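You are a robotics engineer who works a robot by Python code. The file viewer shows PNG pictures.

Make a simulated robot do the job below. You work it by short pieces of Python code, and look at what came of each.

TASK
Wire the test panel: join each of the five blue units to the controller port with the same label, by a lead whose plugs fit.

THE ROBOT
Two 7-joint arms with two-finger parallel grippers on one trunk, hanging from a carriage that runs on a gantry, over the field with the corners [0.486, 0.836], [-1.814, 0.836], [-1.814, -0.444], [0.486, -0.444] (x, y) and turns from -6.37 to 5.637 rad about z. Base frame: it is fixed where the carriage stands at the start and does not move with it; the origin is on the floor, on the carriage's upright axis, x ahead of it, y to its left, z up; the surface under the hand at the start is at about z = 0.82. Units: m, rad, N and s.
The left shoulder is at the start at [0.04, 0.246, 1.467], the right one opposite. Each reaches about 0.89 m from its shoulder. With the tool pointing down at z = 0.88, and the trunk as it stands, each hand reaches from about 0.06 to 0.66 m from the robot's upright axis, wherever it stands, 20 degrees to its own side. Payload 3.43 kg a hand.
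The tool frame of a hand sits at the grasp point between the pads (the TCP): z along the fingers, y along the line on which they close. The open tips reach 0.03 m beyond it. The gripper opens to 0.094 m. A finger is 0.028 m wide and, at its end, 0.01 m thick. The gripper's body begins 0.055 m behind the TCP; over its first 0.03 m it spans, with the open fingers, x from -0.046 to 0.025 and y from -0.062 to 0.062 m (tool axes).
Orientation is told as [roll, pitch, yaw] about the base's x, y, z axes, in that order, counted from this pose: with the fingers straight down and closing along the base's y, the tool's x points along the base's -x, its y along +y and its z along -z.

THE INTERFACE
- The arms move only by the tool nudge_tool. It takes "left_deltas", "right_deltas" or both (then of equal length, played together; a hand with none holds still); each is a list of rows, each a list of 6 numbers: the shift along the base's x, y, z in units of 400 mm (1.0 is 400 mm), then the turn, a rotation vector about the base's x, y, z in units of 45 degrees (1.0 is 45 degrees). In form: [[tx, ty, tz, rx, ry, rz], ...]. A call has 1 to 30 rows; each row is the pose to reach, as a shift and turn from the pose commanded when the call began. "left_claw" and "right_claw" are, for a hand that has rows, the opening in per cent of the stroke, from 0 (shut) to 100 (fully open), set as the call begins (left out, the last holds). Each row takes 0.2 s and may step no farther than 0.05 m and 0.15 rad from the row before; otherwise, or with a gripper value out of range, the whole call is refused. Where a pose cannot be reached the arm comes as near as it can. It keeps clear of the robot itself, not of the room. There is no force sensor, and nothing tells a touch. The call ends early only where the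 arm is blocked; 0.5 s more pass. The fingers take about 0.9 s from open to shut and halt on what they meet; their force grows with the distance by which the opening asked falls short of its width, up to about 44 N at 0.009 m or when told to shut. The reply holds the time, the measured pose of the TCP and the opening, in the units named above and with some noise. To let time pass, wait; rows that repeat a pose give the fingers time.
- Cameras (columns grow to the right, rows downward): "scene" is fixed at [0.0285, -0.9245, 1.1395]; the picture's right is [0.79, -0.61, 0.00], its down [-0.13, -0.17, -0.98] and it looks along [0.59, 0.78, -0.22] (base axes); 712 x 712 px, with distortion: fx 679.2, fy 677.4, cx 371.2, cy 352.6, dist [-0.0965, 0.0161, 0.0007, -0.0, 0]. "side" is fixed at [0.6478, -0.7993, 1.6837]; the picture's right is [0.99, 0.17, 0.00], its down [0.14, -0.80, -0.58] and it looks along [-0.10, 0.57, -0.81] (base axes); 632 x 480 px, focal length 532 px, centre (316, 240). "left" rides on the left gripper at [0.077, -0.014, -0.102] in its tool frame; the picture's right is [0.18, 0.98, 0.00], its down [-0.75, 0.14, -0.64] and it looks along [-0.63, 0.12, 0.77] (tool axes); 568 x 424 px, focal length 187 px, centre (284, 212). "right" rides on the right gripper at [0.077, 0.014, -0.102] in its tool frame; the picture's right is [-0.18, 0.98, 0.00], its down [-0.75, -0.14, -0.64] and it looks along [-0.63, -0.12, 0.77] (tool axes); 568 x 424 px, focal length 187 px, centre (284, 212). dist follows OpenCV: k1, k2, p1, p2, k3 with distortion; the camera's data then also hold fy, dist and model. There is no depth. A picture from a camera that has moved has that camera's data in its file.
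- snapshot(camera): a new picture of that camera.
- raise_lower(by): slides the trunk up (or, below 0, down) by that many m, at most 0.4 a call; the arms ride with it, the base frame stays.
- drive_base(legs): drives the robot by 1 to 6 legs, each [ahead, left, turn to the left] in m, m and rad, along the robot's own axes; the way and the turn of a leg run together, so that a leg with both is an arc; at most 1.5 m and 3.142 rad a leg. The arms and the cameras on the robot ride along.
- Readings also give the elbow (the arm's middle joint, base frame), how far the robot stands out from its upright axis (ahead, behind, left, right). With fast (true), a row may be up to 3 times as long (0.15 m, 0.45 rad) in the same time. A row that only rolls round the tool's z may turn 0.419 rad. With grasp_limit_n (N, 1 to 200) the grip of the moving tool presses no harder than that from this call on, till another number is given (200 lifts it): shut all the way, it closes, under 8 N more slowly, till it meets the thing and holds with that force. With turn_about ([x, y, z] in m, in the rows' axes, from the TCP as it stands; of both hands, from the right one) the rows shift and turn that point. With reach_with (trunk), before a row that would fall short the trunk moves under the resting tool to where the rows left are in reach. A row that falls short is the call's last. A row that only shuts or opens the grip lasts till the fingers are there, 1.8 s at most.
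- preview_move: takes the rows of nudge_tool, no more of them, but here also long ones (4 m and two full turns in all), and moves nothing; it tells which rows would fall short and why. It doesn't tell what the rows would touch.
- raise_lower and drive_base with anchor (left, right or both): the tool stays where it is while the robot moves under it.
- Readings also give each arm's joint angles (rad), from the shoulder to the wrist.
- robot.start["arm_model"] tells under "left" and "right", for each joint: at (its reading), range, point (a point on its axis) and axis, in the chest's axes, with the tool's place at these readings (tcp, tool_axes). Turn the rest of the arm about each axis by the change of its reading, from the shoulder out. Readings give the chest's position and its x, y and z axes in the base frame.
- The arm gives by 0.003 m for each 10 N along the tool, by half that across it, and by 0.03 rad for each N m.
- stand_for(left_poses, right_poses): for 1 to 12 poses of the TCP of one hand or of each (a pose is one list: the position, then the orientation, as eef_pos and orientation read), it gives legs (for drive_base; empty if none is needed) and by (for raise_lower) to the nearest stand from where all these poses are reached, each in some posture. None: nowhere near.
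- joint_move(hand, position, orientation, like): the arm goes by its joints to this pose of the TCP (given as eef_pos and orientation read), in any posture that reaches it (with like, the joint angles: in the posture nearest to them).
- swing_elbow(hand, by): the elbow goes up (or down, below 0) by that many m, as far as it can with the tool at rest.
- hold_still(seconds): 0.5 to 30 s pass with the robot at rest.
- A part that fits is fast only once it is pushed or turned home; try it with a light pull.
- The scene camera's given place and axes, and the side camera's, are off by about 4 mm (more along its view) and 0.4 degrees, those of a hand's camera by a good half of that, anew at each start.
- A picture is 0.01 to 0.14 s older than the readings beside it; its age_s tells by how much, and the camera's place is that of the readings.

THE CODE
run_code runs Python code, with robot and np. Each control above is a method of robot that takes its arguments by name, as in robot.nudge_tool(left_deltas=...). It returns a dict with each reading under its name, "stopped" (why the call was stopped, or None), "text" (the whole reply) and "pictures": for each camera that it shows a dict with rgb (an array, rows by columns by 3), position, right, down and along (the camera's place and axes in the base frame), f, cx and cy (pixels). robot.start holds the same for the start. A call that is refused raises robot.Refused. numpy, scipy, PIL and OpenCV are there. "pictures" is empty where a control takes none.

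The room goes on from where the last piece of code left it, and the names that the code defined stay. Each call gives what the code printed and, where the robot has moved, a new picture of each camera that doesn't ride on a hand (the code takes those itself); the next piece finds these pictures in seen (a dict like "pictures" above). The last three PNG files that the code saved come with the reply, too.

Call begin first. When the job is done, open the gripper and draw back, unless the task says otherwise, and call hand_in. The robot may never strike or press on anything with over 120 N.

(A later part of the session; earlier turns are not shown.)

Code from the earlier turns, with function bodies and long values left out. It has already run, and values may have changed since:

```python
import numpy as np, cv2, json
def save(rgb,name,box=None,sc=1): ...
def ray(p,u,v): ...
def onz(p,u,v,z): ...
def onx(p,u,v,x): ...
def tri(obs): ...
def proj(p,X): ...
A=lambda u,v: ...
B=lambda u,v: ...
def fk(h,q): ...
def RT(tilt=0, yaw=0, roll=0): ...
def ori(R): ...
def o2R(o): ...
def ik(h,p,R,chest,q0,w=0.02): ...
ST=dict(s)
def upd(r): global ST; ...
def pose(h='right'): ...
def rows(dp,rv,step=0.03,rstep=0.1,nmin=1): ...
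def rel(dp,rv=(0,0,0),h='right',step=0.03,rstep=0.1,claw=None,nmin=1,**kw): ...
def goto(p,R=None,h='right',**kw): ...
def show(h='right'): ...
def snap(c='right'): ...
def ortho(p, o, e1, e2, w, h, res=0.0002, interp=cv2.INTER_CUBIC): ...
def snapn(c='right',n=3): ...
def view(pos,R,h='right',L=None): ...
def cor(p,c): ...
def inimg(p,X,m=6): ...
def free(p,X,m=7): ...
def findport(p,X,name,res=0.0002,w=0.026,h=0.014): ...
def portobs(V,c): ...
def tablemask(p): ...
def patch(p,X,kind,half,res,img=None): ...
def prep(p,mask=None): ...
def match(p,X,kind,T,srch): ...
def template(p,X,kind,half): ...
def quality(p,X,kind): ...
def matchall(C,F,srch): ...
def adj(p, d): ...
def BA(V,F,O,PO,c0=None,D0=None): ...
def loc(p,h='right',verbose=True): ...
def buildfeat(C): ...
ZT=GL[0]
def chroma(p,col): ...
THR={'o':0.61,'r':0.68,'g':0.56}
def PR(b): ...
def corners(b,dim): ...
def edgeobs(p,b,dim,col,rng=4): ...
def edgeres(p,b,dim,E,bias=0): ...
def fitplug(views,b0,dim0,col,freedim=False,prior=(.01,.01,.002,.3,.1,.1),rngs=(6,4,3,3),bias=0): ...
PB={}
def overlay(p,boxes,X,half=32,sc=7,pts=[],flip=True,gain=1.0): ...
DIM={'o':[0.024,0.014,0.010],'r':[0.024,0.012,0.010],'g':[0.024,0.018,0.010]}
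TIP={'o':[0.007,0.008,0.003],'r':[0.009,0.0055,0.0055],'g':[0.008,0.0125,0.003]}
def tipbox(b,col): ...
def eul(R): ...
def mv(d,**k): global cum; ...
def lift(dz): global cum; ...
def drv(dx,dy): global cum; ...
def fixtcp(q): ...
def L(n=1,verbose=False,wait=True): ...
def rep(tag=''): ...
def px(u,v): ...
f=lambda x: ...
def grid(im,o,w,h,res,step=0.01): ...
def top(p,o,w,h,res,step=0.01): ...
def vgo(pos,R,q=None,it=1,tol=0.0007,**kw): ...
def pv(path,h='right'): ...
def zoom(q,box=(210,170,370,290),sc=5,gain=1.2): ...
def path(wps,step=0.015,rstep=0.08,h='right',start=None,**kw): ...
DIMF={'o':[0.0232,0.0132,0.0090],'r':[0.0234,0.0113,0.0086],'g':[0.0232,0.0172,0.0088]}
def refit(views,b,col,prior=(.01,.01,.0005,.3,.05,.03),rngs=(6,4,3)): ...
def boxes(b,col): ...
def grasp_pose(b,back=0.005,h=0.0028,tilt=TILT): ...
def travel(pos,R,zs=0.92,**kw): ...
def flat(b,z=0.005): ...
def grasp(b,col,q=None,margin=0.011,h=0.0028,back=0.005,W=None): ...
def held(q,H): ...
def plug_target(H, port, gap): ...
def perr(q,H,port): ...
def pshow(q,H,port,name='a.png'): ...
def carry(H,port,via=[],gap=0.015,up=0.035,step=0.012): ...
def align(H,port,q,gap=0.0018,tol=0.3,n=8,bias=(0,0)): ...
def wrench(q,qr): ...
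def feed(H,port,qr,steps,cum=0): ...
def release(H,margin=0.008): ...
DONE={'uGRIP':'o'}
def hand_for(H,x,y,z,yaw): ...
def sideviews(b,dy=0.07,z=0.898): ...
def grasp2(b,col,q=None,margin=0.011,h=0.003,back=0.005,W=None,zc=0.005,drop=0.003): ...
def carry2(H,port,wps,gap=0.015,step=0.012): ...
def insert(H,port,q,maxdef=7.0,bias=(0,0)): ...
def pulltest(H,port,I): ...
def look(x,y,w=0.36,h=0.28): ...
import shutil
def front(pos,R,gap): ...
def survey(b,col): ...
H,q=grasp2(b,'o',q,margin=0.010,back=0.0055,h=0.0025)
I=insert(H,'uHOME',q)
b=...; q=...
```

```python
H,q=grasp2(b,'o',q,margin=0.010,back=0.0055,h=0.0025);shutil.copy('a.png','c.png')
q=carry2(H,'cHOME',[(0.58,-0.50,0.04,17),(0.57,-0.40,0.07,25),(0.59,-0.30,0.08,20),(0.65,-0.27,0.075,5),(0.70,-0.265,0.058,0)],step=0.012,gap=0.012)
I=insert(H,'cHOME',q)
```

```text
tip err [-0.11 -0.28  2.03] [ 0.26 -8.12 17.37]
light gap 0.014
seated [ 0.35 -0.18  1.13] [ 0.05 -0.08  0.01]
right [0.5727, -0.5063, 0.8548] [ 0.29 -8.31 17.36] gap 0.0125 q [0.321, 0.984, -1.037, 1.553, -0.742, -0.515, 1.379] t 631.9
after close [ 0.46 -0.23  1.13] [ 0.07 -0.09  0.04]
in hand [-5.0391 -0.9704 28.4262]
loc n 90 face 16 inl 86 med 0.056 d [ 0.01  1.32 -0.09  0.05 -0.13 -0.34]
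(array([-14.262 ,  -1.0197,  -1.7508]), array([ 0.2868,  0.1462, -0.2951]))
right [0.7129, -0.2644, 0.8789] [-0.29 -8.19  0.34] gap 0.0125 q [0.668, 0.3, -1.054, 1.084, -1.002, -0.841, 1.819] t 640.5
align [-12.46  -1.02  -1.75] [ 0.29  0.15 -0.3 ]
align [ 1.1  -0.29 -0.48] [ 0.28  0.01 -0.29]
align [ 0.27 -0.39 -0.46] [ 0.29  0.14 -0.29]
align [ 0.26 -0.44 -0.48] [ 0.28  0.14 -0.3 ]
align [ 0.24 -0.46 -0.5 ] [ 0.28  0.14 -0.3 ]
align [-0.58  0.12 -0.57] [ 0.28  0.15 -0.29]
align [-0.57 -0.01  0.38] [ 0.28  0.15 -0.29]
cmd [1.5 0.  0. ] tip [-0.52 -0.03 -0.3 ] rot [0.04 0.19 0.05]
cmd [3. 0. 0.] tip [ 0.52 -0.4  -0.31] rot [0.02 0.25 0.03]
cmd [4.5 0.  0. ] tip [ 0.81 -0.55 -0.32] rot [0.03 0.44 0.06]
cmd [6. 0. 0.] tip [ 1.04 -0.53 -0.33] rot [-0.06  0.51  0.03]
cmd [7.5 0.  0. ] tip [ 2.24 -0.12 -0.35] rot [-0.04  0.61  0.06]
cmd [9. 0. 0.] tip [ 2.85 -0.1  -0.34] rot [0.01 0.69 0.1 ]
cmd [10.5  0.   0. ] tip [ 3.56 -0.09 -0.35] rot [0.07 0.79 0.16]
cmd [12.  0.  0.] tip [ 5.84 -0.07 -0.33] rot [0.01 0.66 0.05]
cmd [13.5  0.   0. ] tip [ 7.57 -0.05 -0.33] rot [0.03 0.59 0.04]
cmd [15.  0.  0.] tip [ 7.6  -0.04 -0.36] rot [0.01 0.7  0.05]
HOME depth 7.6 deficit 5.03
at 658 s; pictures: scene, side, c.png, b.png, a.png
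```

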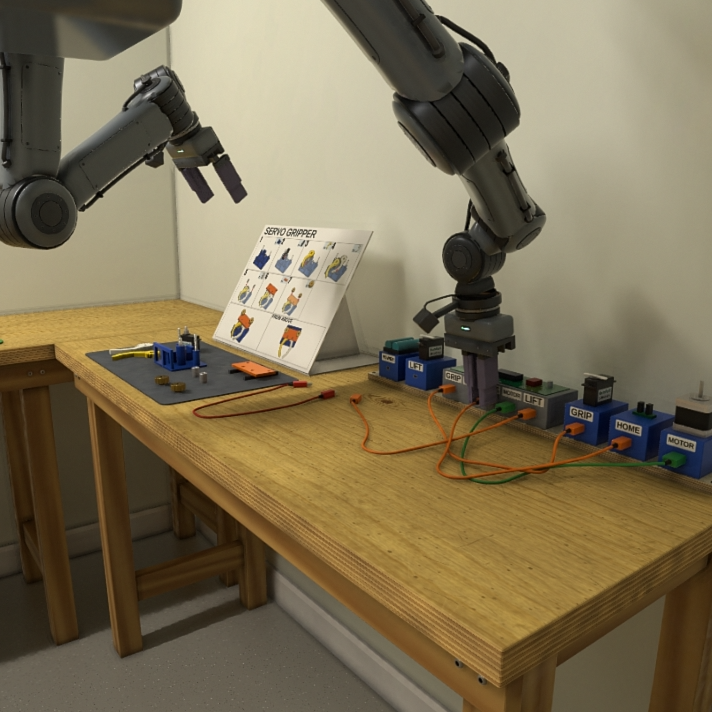

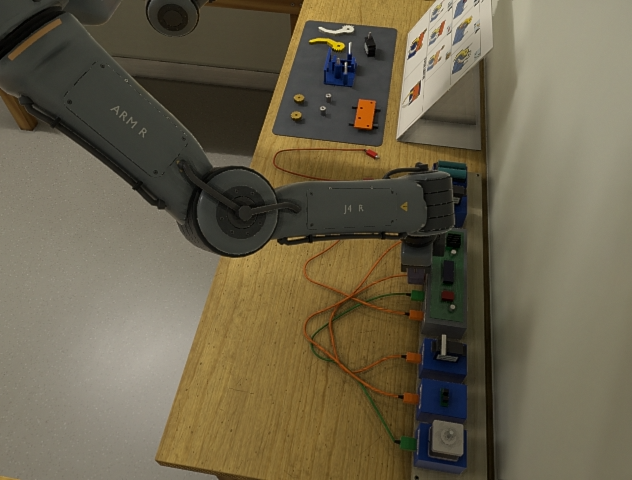

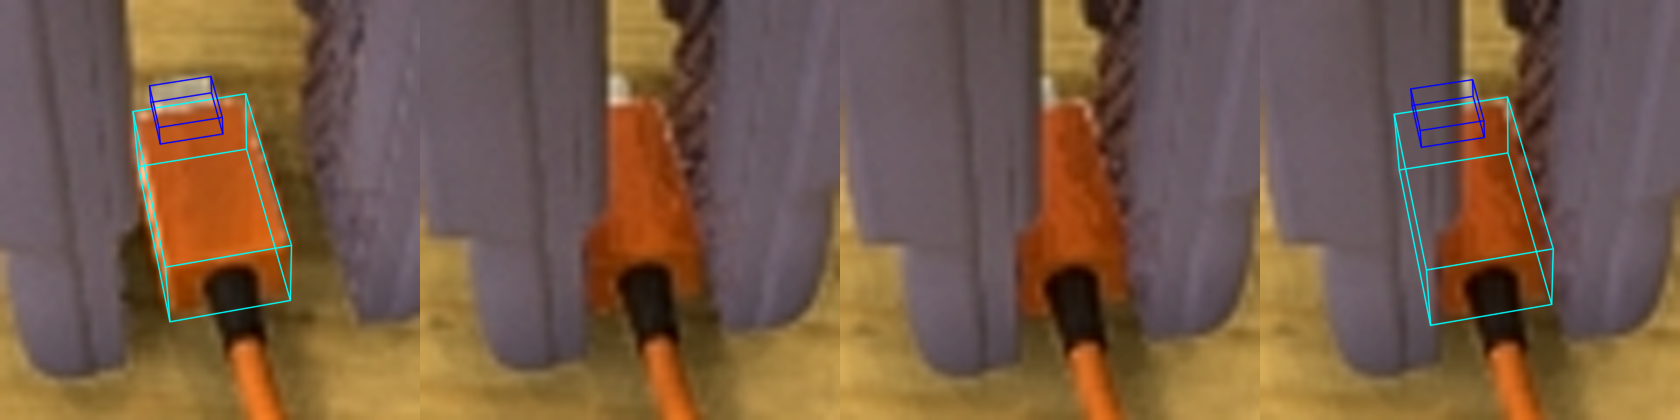

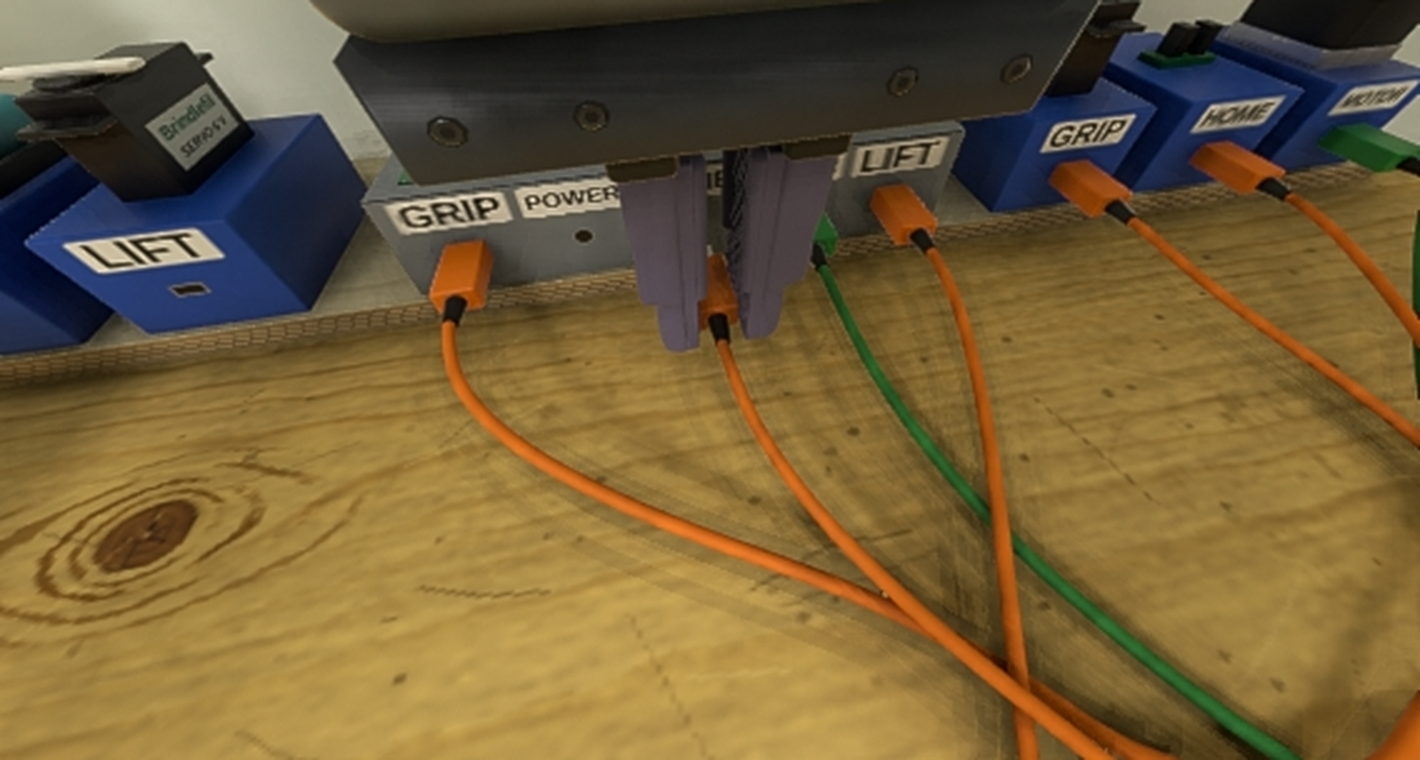

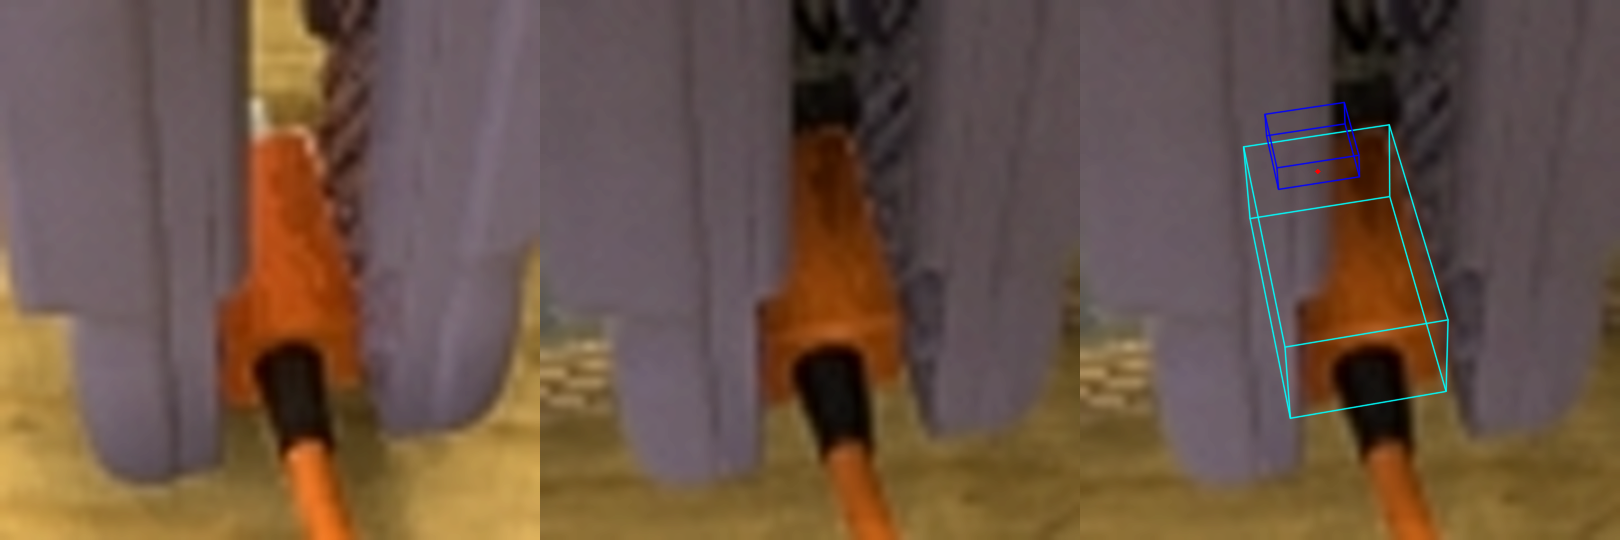

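```python
if pulltest(H,'cHOME',I):
    release(H);DONE['cHOME']='o'
    goto([0.64,-0.30,0.95]);upd(robot.drive_base(legs=[[0,0.25,0]]));show();print(ST['robot x, y, heading'])
    b,bf,q=survey([0.653,-0.068,0,np.radians(37),0,0],'o');show()
```

```text
cmd [8.7 0.  0. ] tip [ 7.57 -0.06 -0.24] rot [-0.04  0.14 -0.13]
pull test True
right [0.6375, -0.0462, 0.9485] [ 0.11 -8.25  0.06] gap 0.0217 q [0.581, 0.517, -0.983, 1.592, -1.374, -0.911, 2.246] t 668.5
[0.2103, 0.1029, 0.003]
plug [651.2 -69.8] z 5.57 [36.7 -3.3 -1.8] err 0.44 239
plug [651.1 -69.8] z 5.85 [37.4 -4.4  3.3] err 0.36 310
plug [651.3 -69.8] z 5.5 [37. -0.  0.] err 0.47 316
right [0.6678, -0.0545, 0.8975] [-0.17 -7.96 36.61] gap 0.0474 q [0.691, 0.532, -1.19, 1.375, -1.061, -0.663, 1.4] t 676.0
at 676 s; pictures: scene, side, b.png, c.png
```

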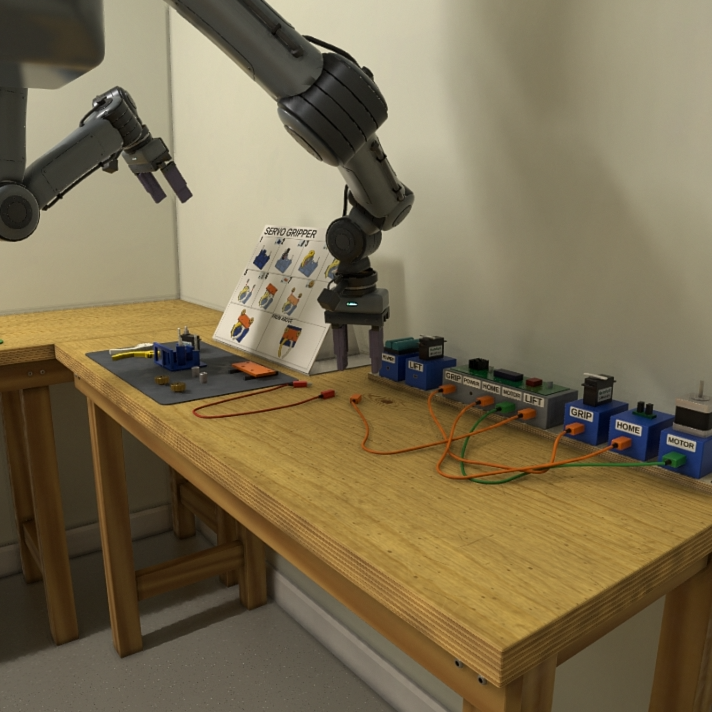

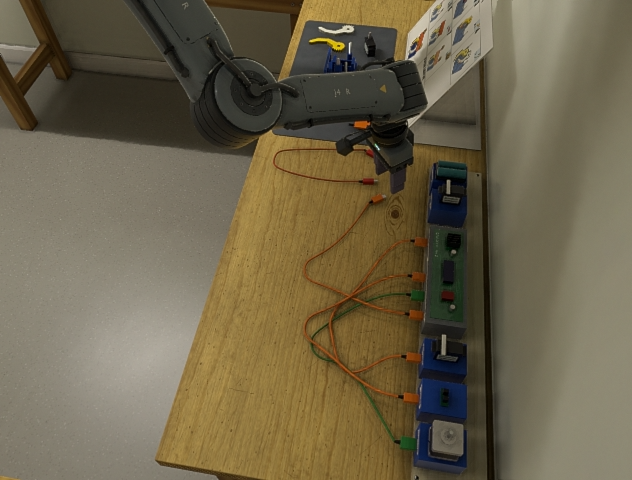

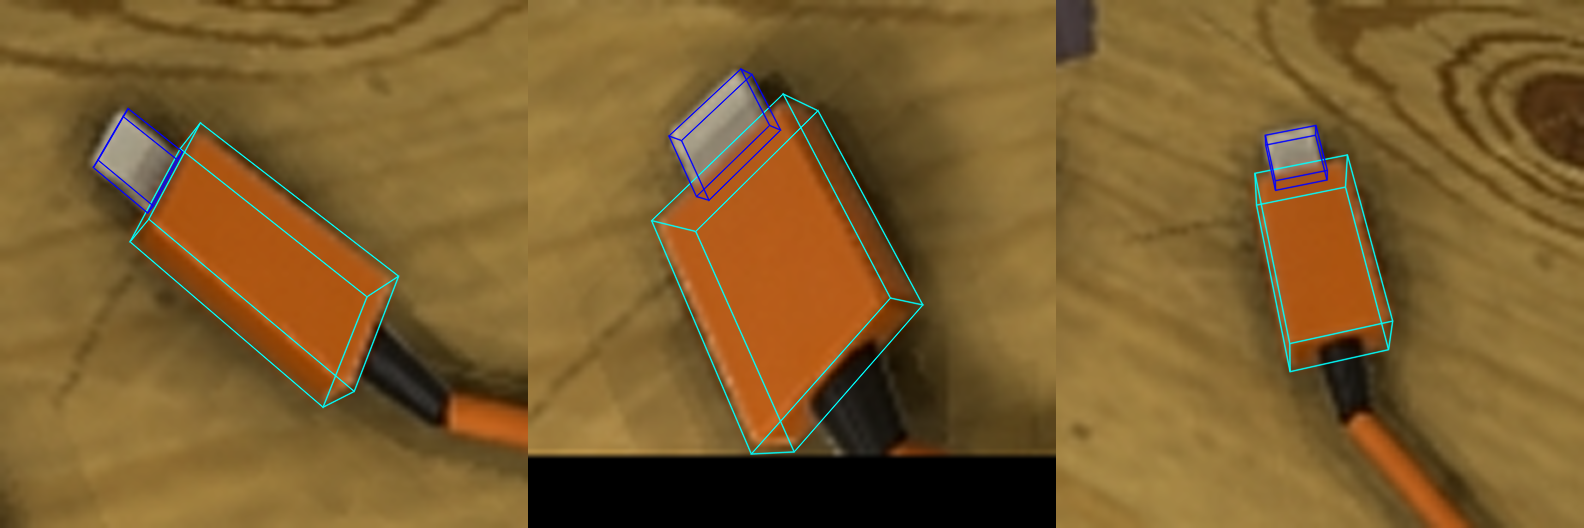

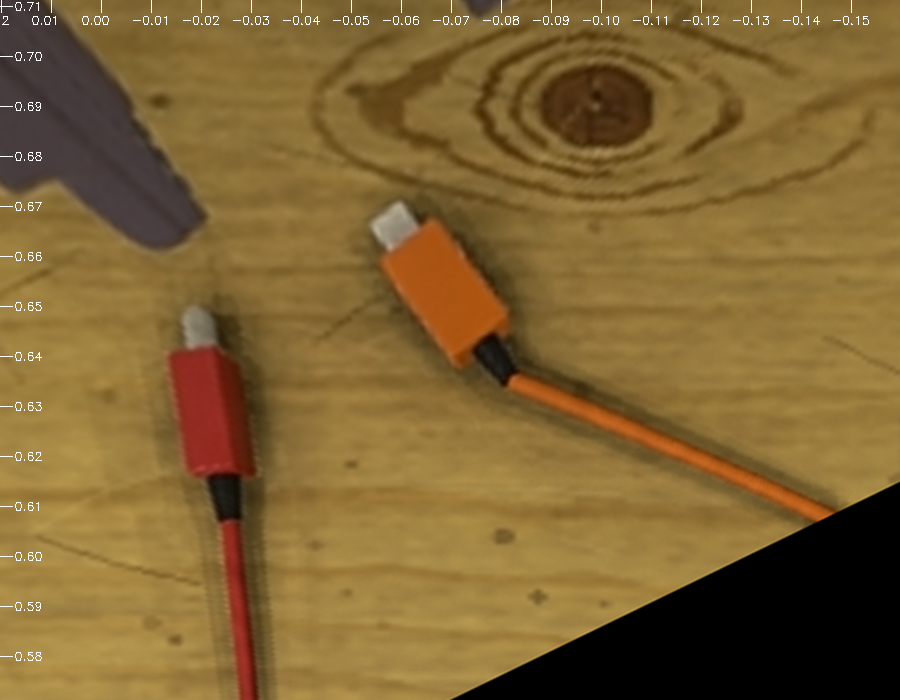

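```python
H,q=grasp2(b,'o',q,margin=0.010,back=0.0055,h=0.0025);shutil.copy('a.png','c.png')
q=carry2(H,'uLIFT',[(0.653,-0.07,0.03,35),(0.69,-0.09,0.042,5)],step=0.01,gap=0.012)
I=insert(H,'uLIFT',q)
```

```text
tip err [ 0.26 -0.95  2.04] [-0.11 -8.05 37.15]
light gap 0.0138
seated [ 0.62 -1.05  0.84] [ 0.25  0.11 -0.03]
right [0.646, -0.0748, 0.8522] [ 0.11 -8.25 37.13] gap 0.0126 q [0.616, 0.569, -1.232, 1.339, -0.901, -0.632, 1.276] t 688.5
after close [ 0.66 -0.88  0.47] [ 0.24 -0.02 -0.08]
in hand [-5.6566 -0.1348 27.8491]
loc n 94 face 14 inl 92 med 0.044 d [-0.1  -0.48  0.28 -0.49  0.04 -0.56]
(array([-13.492 ,  -0.6798,  -1.0063]), array([ 0.1205, -0.0026,  0.0426]))
right [0.7143, -0.0944, 0.8786] [-0.06 -8.19  0.06] gap 0.0126 q [0.648, 0.464, -1.035, 1.157, -0.997, -0.747, 1.765] t 692.5
align [-11.69  -0.68  -1.01] [ 0.12 -0.    0.04]
align [ 0.12  0.26 -0.22] [ 0.12 -0.01  0.04]
cmd [1.5 0.  0. ] tip [-0.33  0.46 -0.01] rot [ 0.   -0.02 -0.  ]
cmd [3. 0. 0.] tip [ 0.54  0.77 -0.01] rot [0.02 0.06 0.03]
cmd [4.5 0.  0. ] tip [ 1.48  0.8  -0.01] rot [-0.03  0.15  0.01]
cmd [6. 0. 0.] tip [ 1.87  0.74 -0.01] rot [0.02 0.2  0.09]
cmd [7.5 0.  0. ] tip [ 3.11  0.3  -0.04] rot [-0.06  0.19  0.08]
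cmd [9. 0. 0.] tip [ 3.31  0.3  -0.05] rot [-0.07  0.21  0.08]
cmd [10.5  0.   0. ] tip [ 4.02  0.32 -0.04] rot [-0.12  0.3   0.11]
cmd [12.  -0.4  0. ] tip [ 6.12  0.29 -0.03] rot [-0.04  0.4   0.17]
cmd [13.5 -0.4  0. ] tip [ 8.16  0.14 -0.06] rot [-0.02  0.31  0.11]
cmd [15.  -0.4  0. ] tip [ 8.19  0.15 -0.11] rot [-0.01  0.49  0.16]
HOME depth 8.19 deficit 5.14
at 705 s; pictures: scene, side, c.png, b.png, a.png
```

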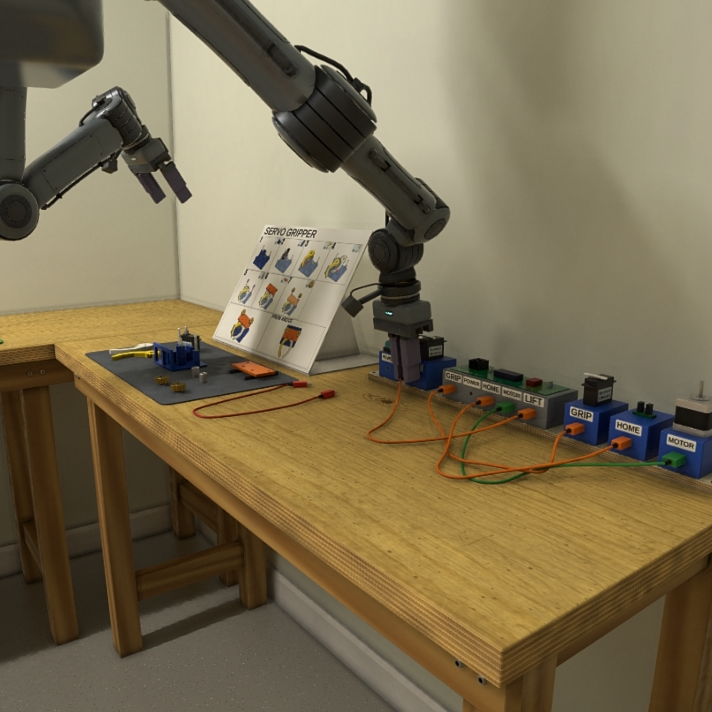

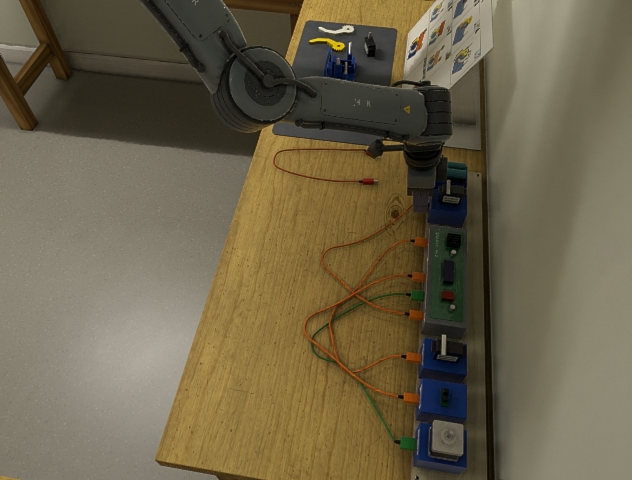

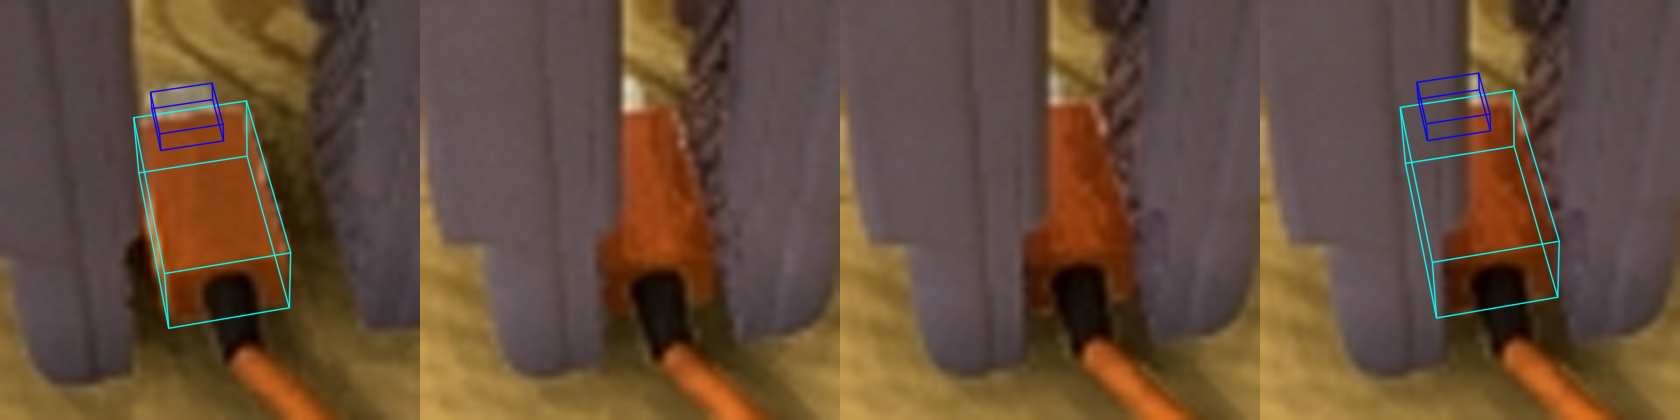

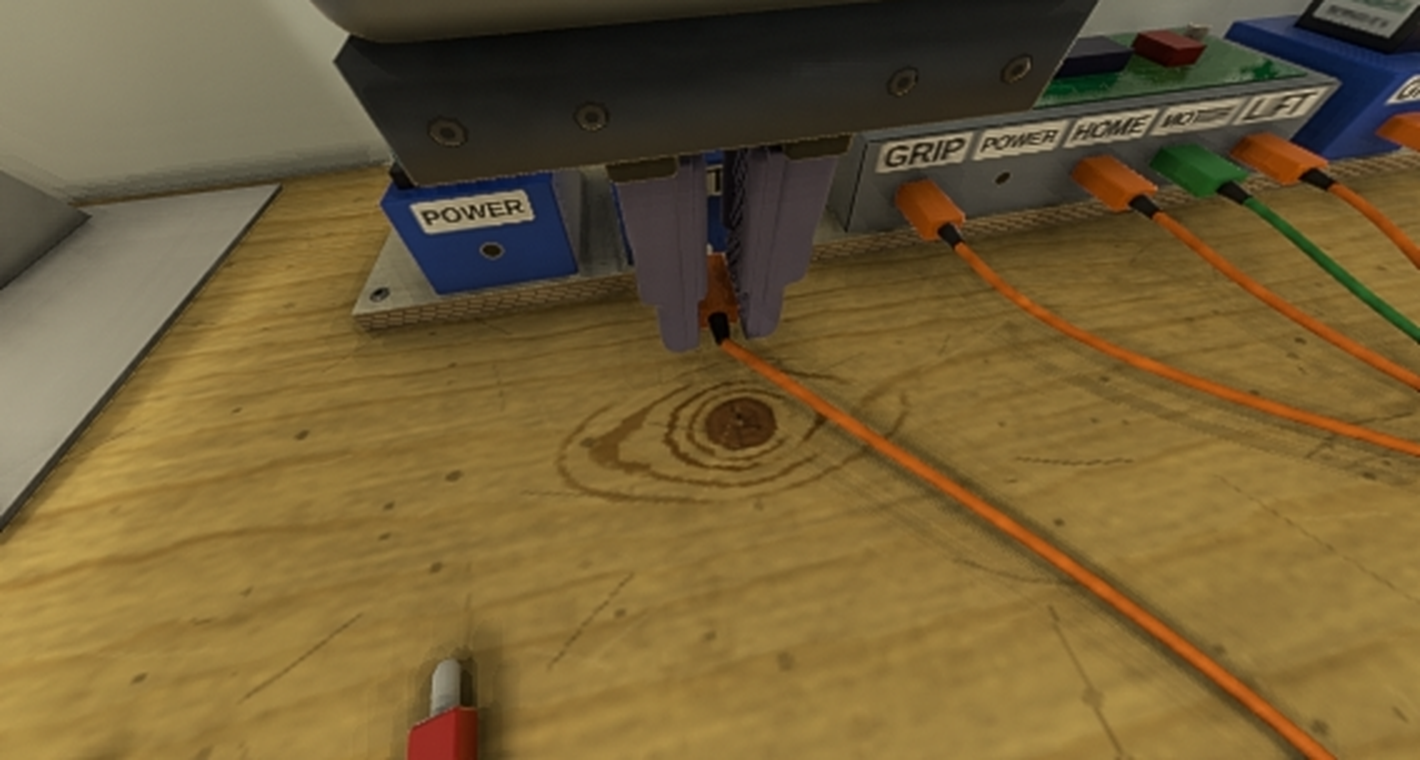

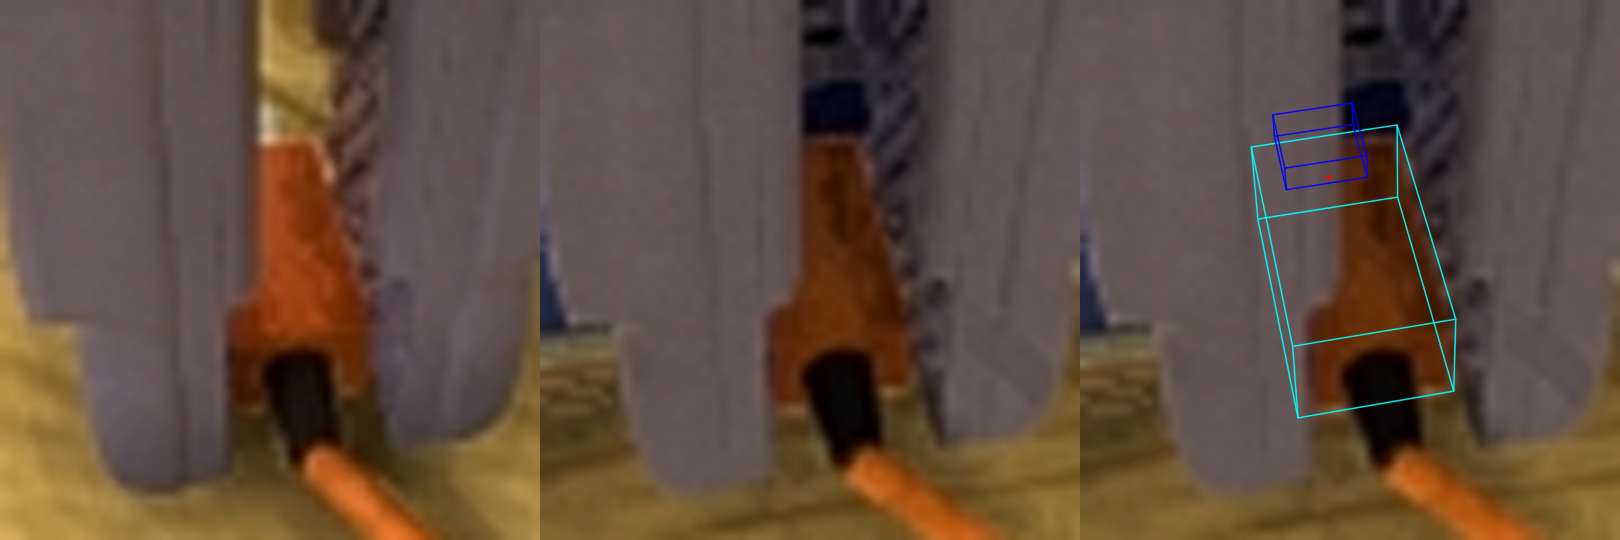

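```python
if pulltest(H,'uLIFT',I):
    release(H);DONE['uLIFT']='o'
    b,bf,q=survey([0.628,-0.0225,0,np.radians(7),0,0],'r');show()
```

```text
cmd [ 8.6 -0.4  0. ] tip [8.18 0.15 0.02] rot [-0.07 -0.06 -0.07]
pull test True
plug [627.4 -23.7] z 5.26 [11.1  5.1  8.9] err 0.41 223
plug [627.5 -23.9] z 5.48 [  8.5   3.4 -10.1] err 0.29 301
plug [627.5 -23.8] z 5.03 [ 9.4  0.  -0. ] err 0.69 303
right [0.648, -0.0174, 0.8968] [ 0.17 -8.19 11.  ] gap 0.0472 q [0.593, 0.445, -1.098, 1.408, -1.101, -0.866, 1.862] t 718.5
at 719 s; pictures: scene, side, b.png, c.png
```

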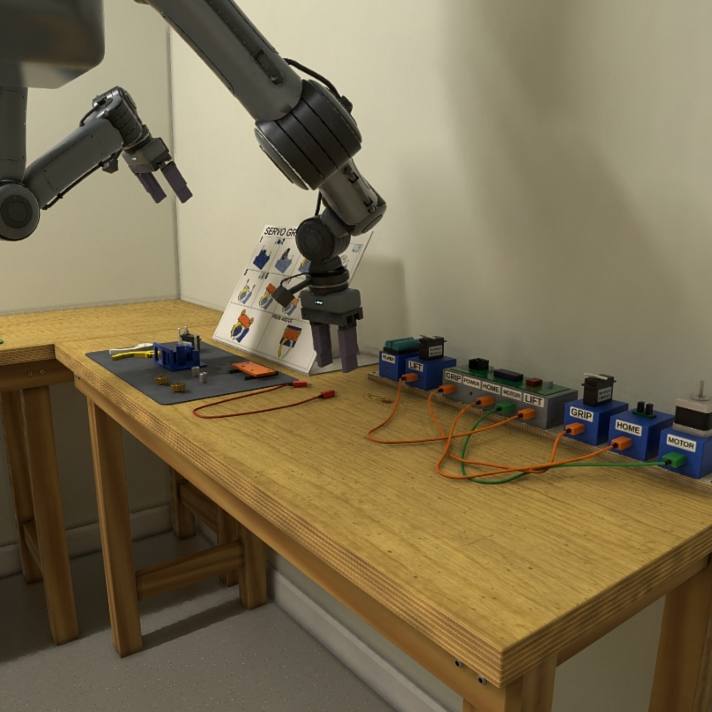

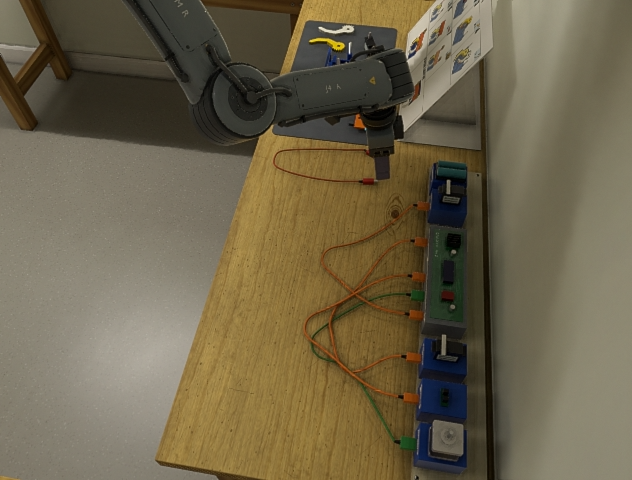

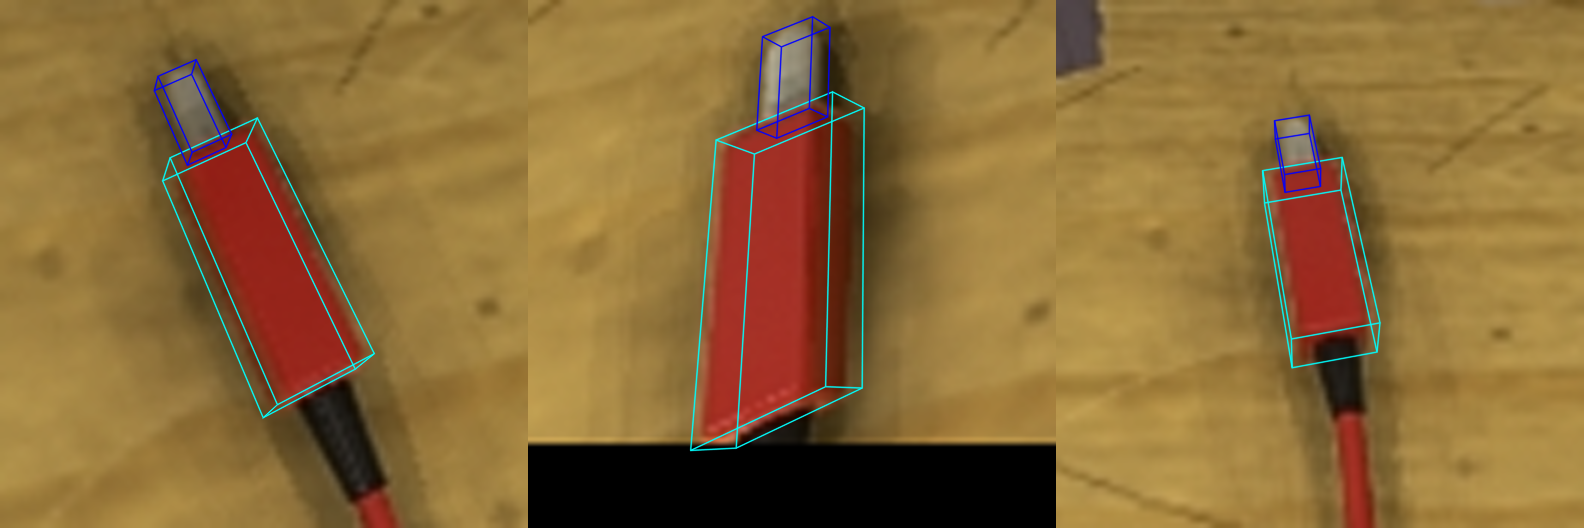

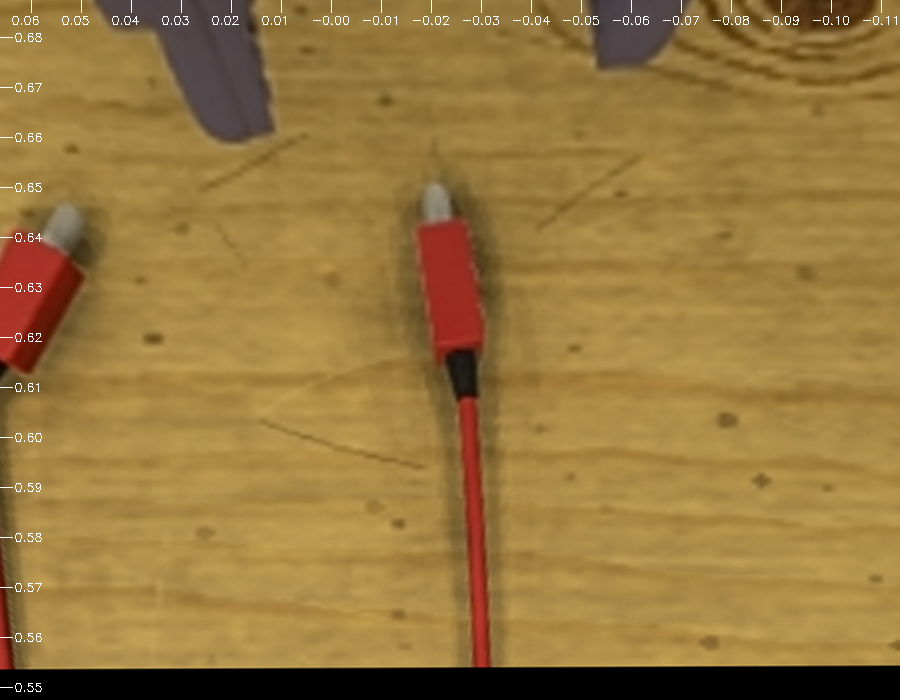

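```python
vs=[q]
for pos in ([0.67,-0.12,0.90],[0.66,0.01,0.885],[0.66,-0.06,0.885]):
    goto(pos,RT(8),claw=100);vs.append(L(2))
goto([0.64,-0.06,0.89],RT(8,-35));vs.append(L(2))
for dim0 in ([0.023,0.011,0.009],[0.023,0.009,0.011]):
    bb,dim,e,ne,bias=fitplug(vs,flat(b),dim0,'r',True,prior=(.01,.01,.003,.3,.02,.02),rngs=(5,4,3,3))
    print((bb[:2]*1e3).round(1),((bb[2]-ZT)*1e3).round(2),np.degrees(bb[3:]).round(1),dim*1e3,e,ne,bias)
DIM['s']=[0.024,0.010,0.012];TIP['s']=TIP['r']
save(np.vstack([np.hstack([overlay(w,boxes(flat(bb,z),k),bb[:3],36,5) for w in vs]) for k,z in(('r',0.005),('s',0.006))]),'a.png')
```

```text
[627.5 -23.8] 5.89 [9.  0.  0.3] [22.6555  9.3857 10.8064] 0.10932776477502881 422 -0.11655796431488036
[627.5 -23.8] 5.9 [ 9.  -0.   0.3] [22.6485  9.3759 10.7979] 0.11154915639128093 422 -0.11383359235254445
at 726 s; pictures: scene, side, a.png
```

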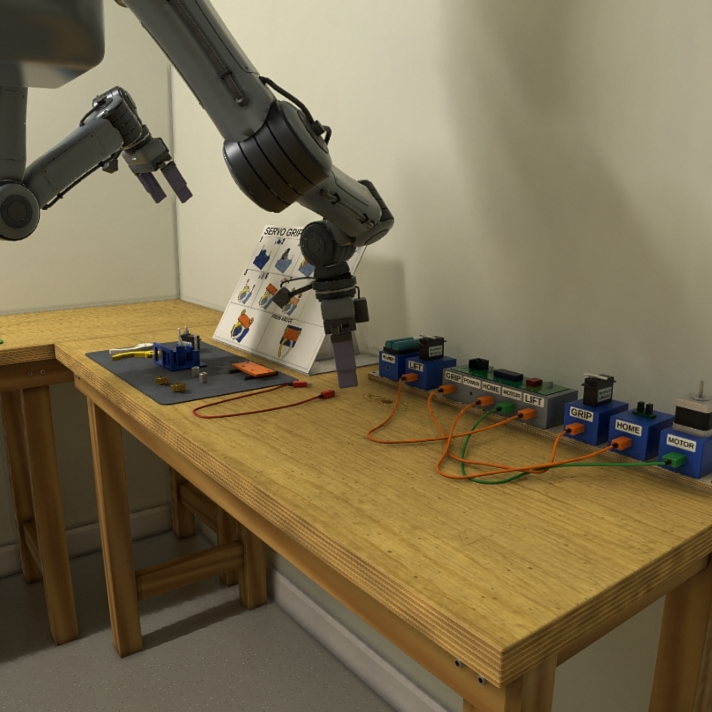

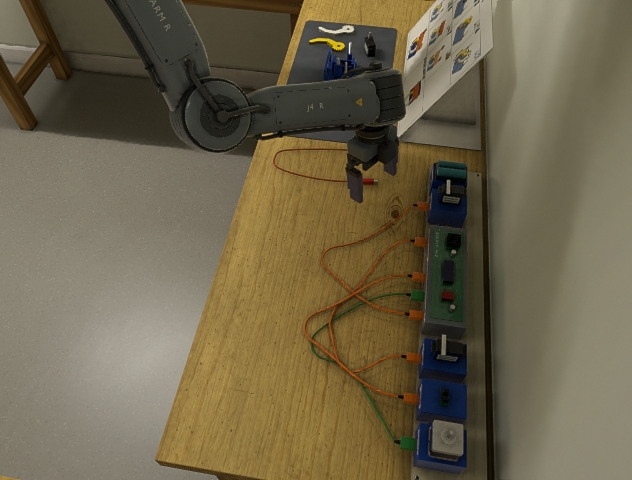

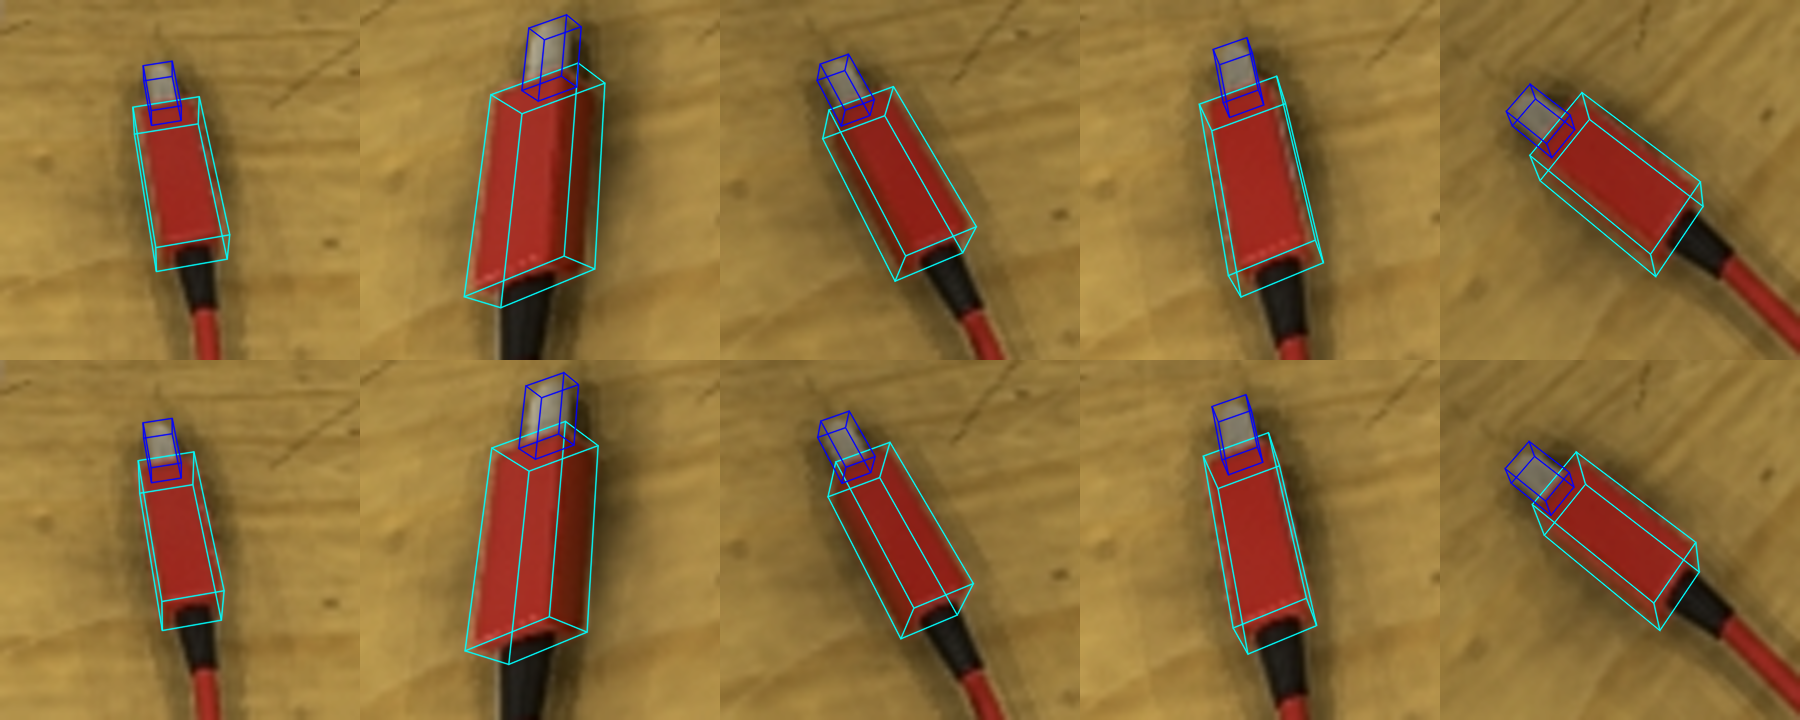

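```python
THR['s']=THR['r'];DIMF['s']=[0.0227,0.0094,0.0108]
b=flat(bb,0.006);pos,R=grasp_pose(b)
goto(pos+[0,0,0.035],R,claw=40)
H,q=grasp2(b,'s',None,margin=0.010,back=0.0058,h=0.0025,zc=0.006);shutil.copy('a.png','c.png')
q=carry2(H,'cPOWER',[(0.628,-0.026,0.045,9),(0.61,-0.12,0.075,-15),(0.64,-0.21,0.075,-10),(0.70,-0.225,0.06,0)],step=0.012,gap=0.012)
```

```text
tip err [ 0.36 -0.34  1.41] [ 0.18 -8.02  8.91]
light gap 0.0089
seated [ 0.57 -0.46  1.27] [-0.   -0.06  0.01]
right [0.6185, -0.0258, 0.8527] [ 0.11 -8.02  8.82] gap 0.0089 q [0.529, 0.469, -1.168, 1.389, -0.918, -0.855, 1.792] t 740.0
after close [ 0.76 -0.4   1.26] [ 0.   -0.07  0.01]
in hand [-5.1704 -0.7569 27.5464]
loc n 71 face 14 inl 68 med 0.048 d [ 0.97  0.62 -0.31  0.49 -0.53 -0.68]
(array([-12.6535,   1.2089,  -0.3506]), array([-0.084 ,  0.0403,  0.0256]))
right [0.713, -0.2229, 0.8793] [-0.11 -8.14 -0.17] gap 0.0089 q [0.609, 0.668, -0.956, 1.15, -0.979, -0.595, 1.599] t 747.6
at 748 s; pictures: scene, side, c.png, a.png, b.png
```

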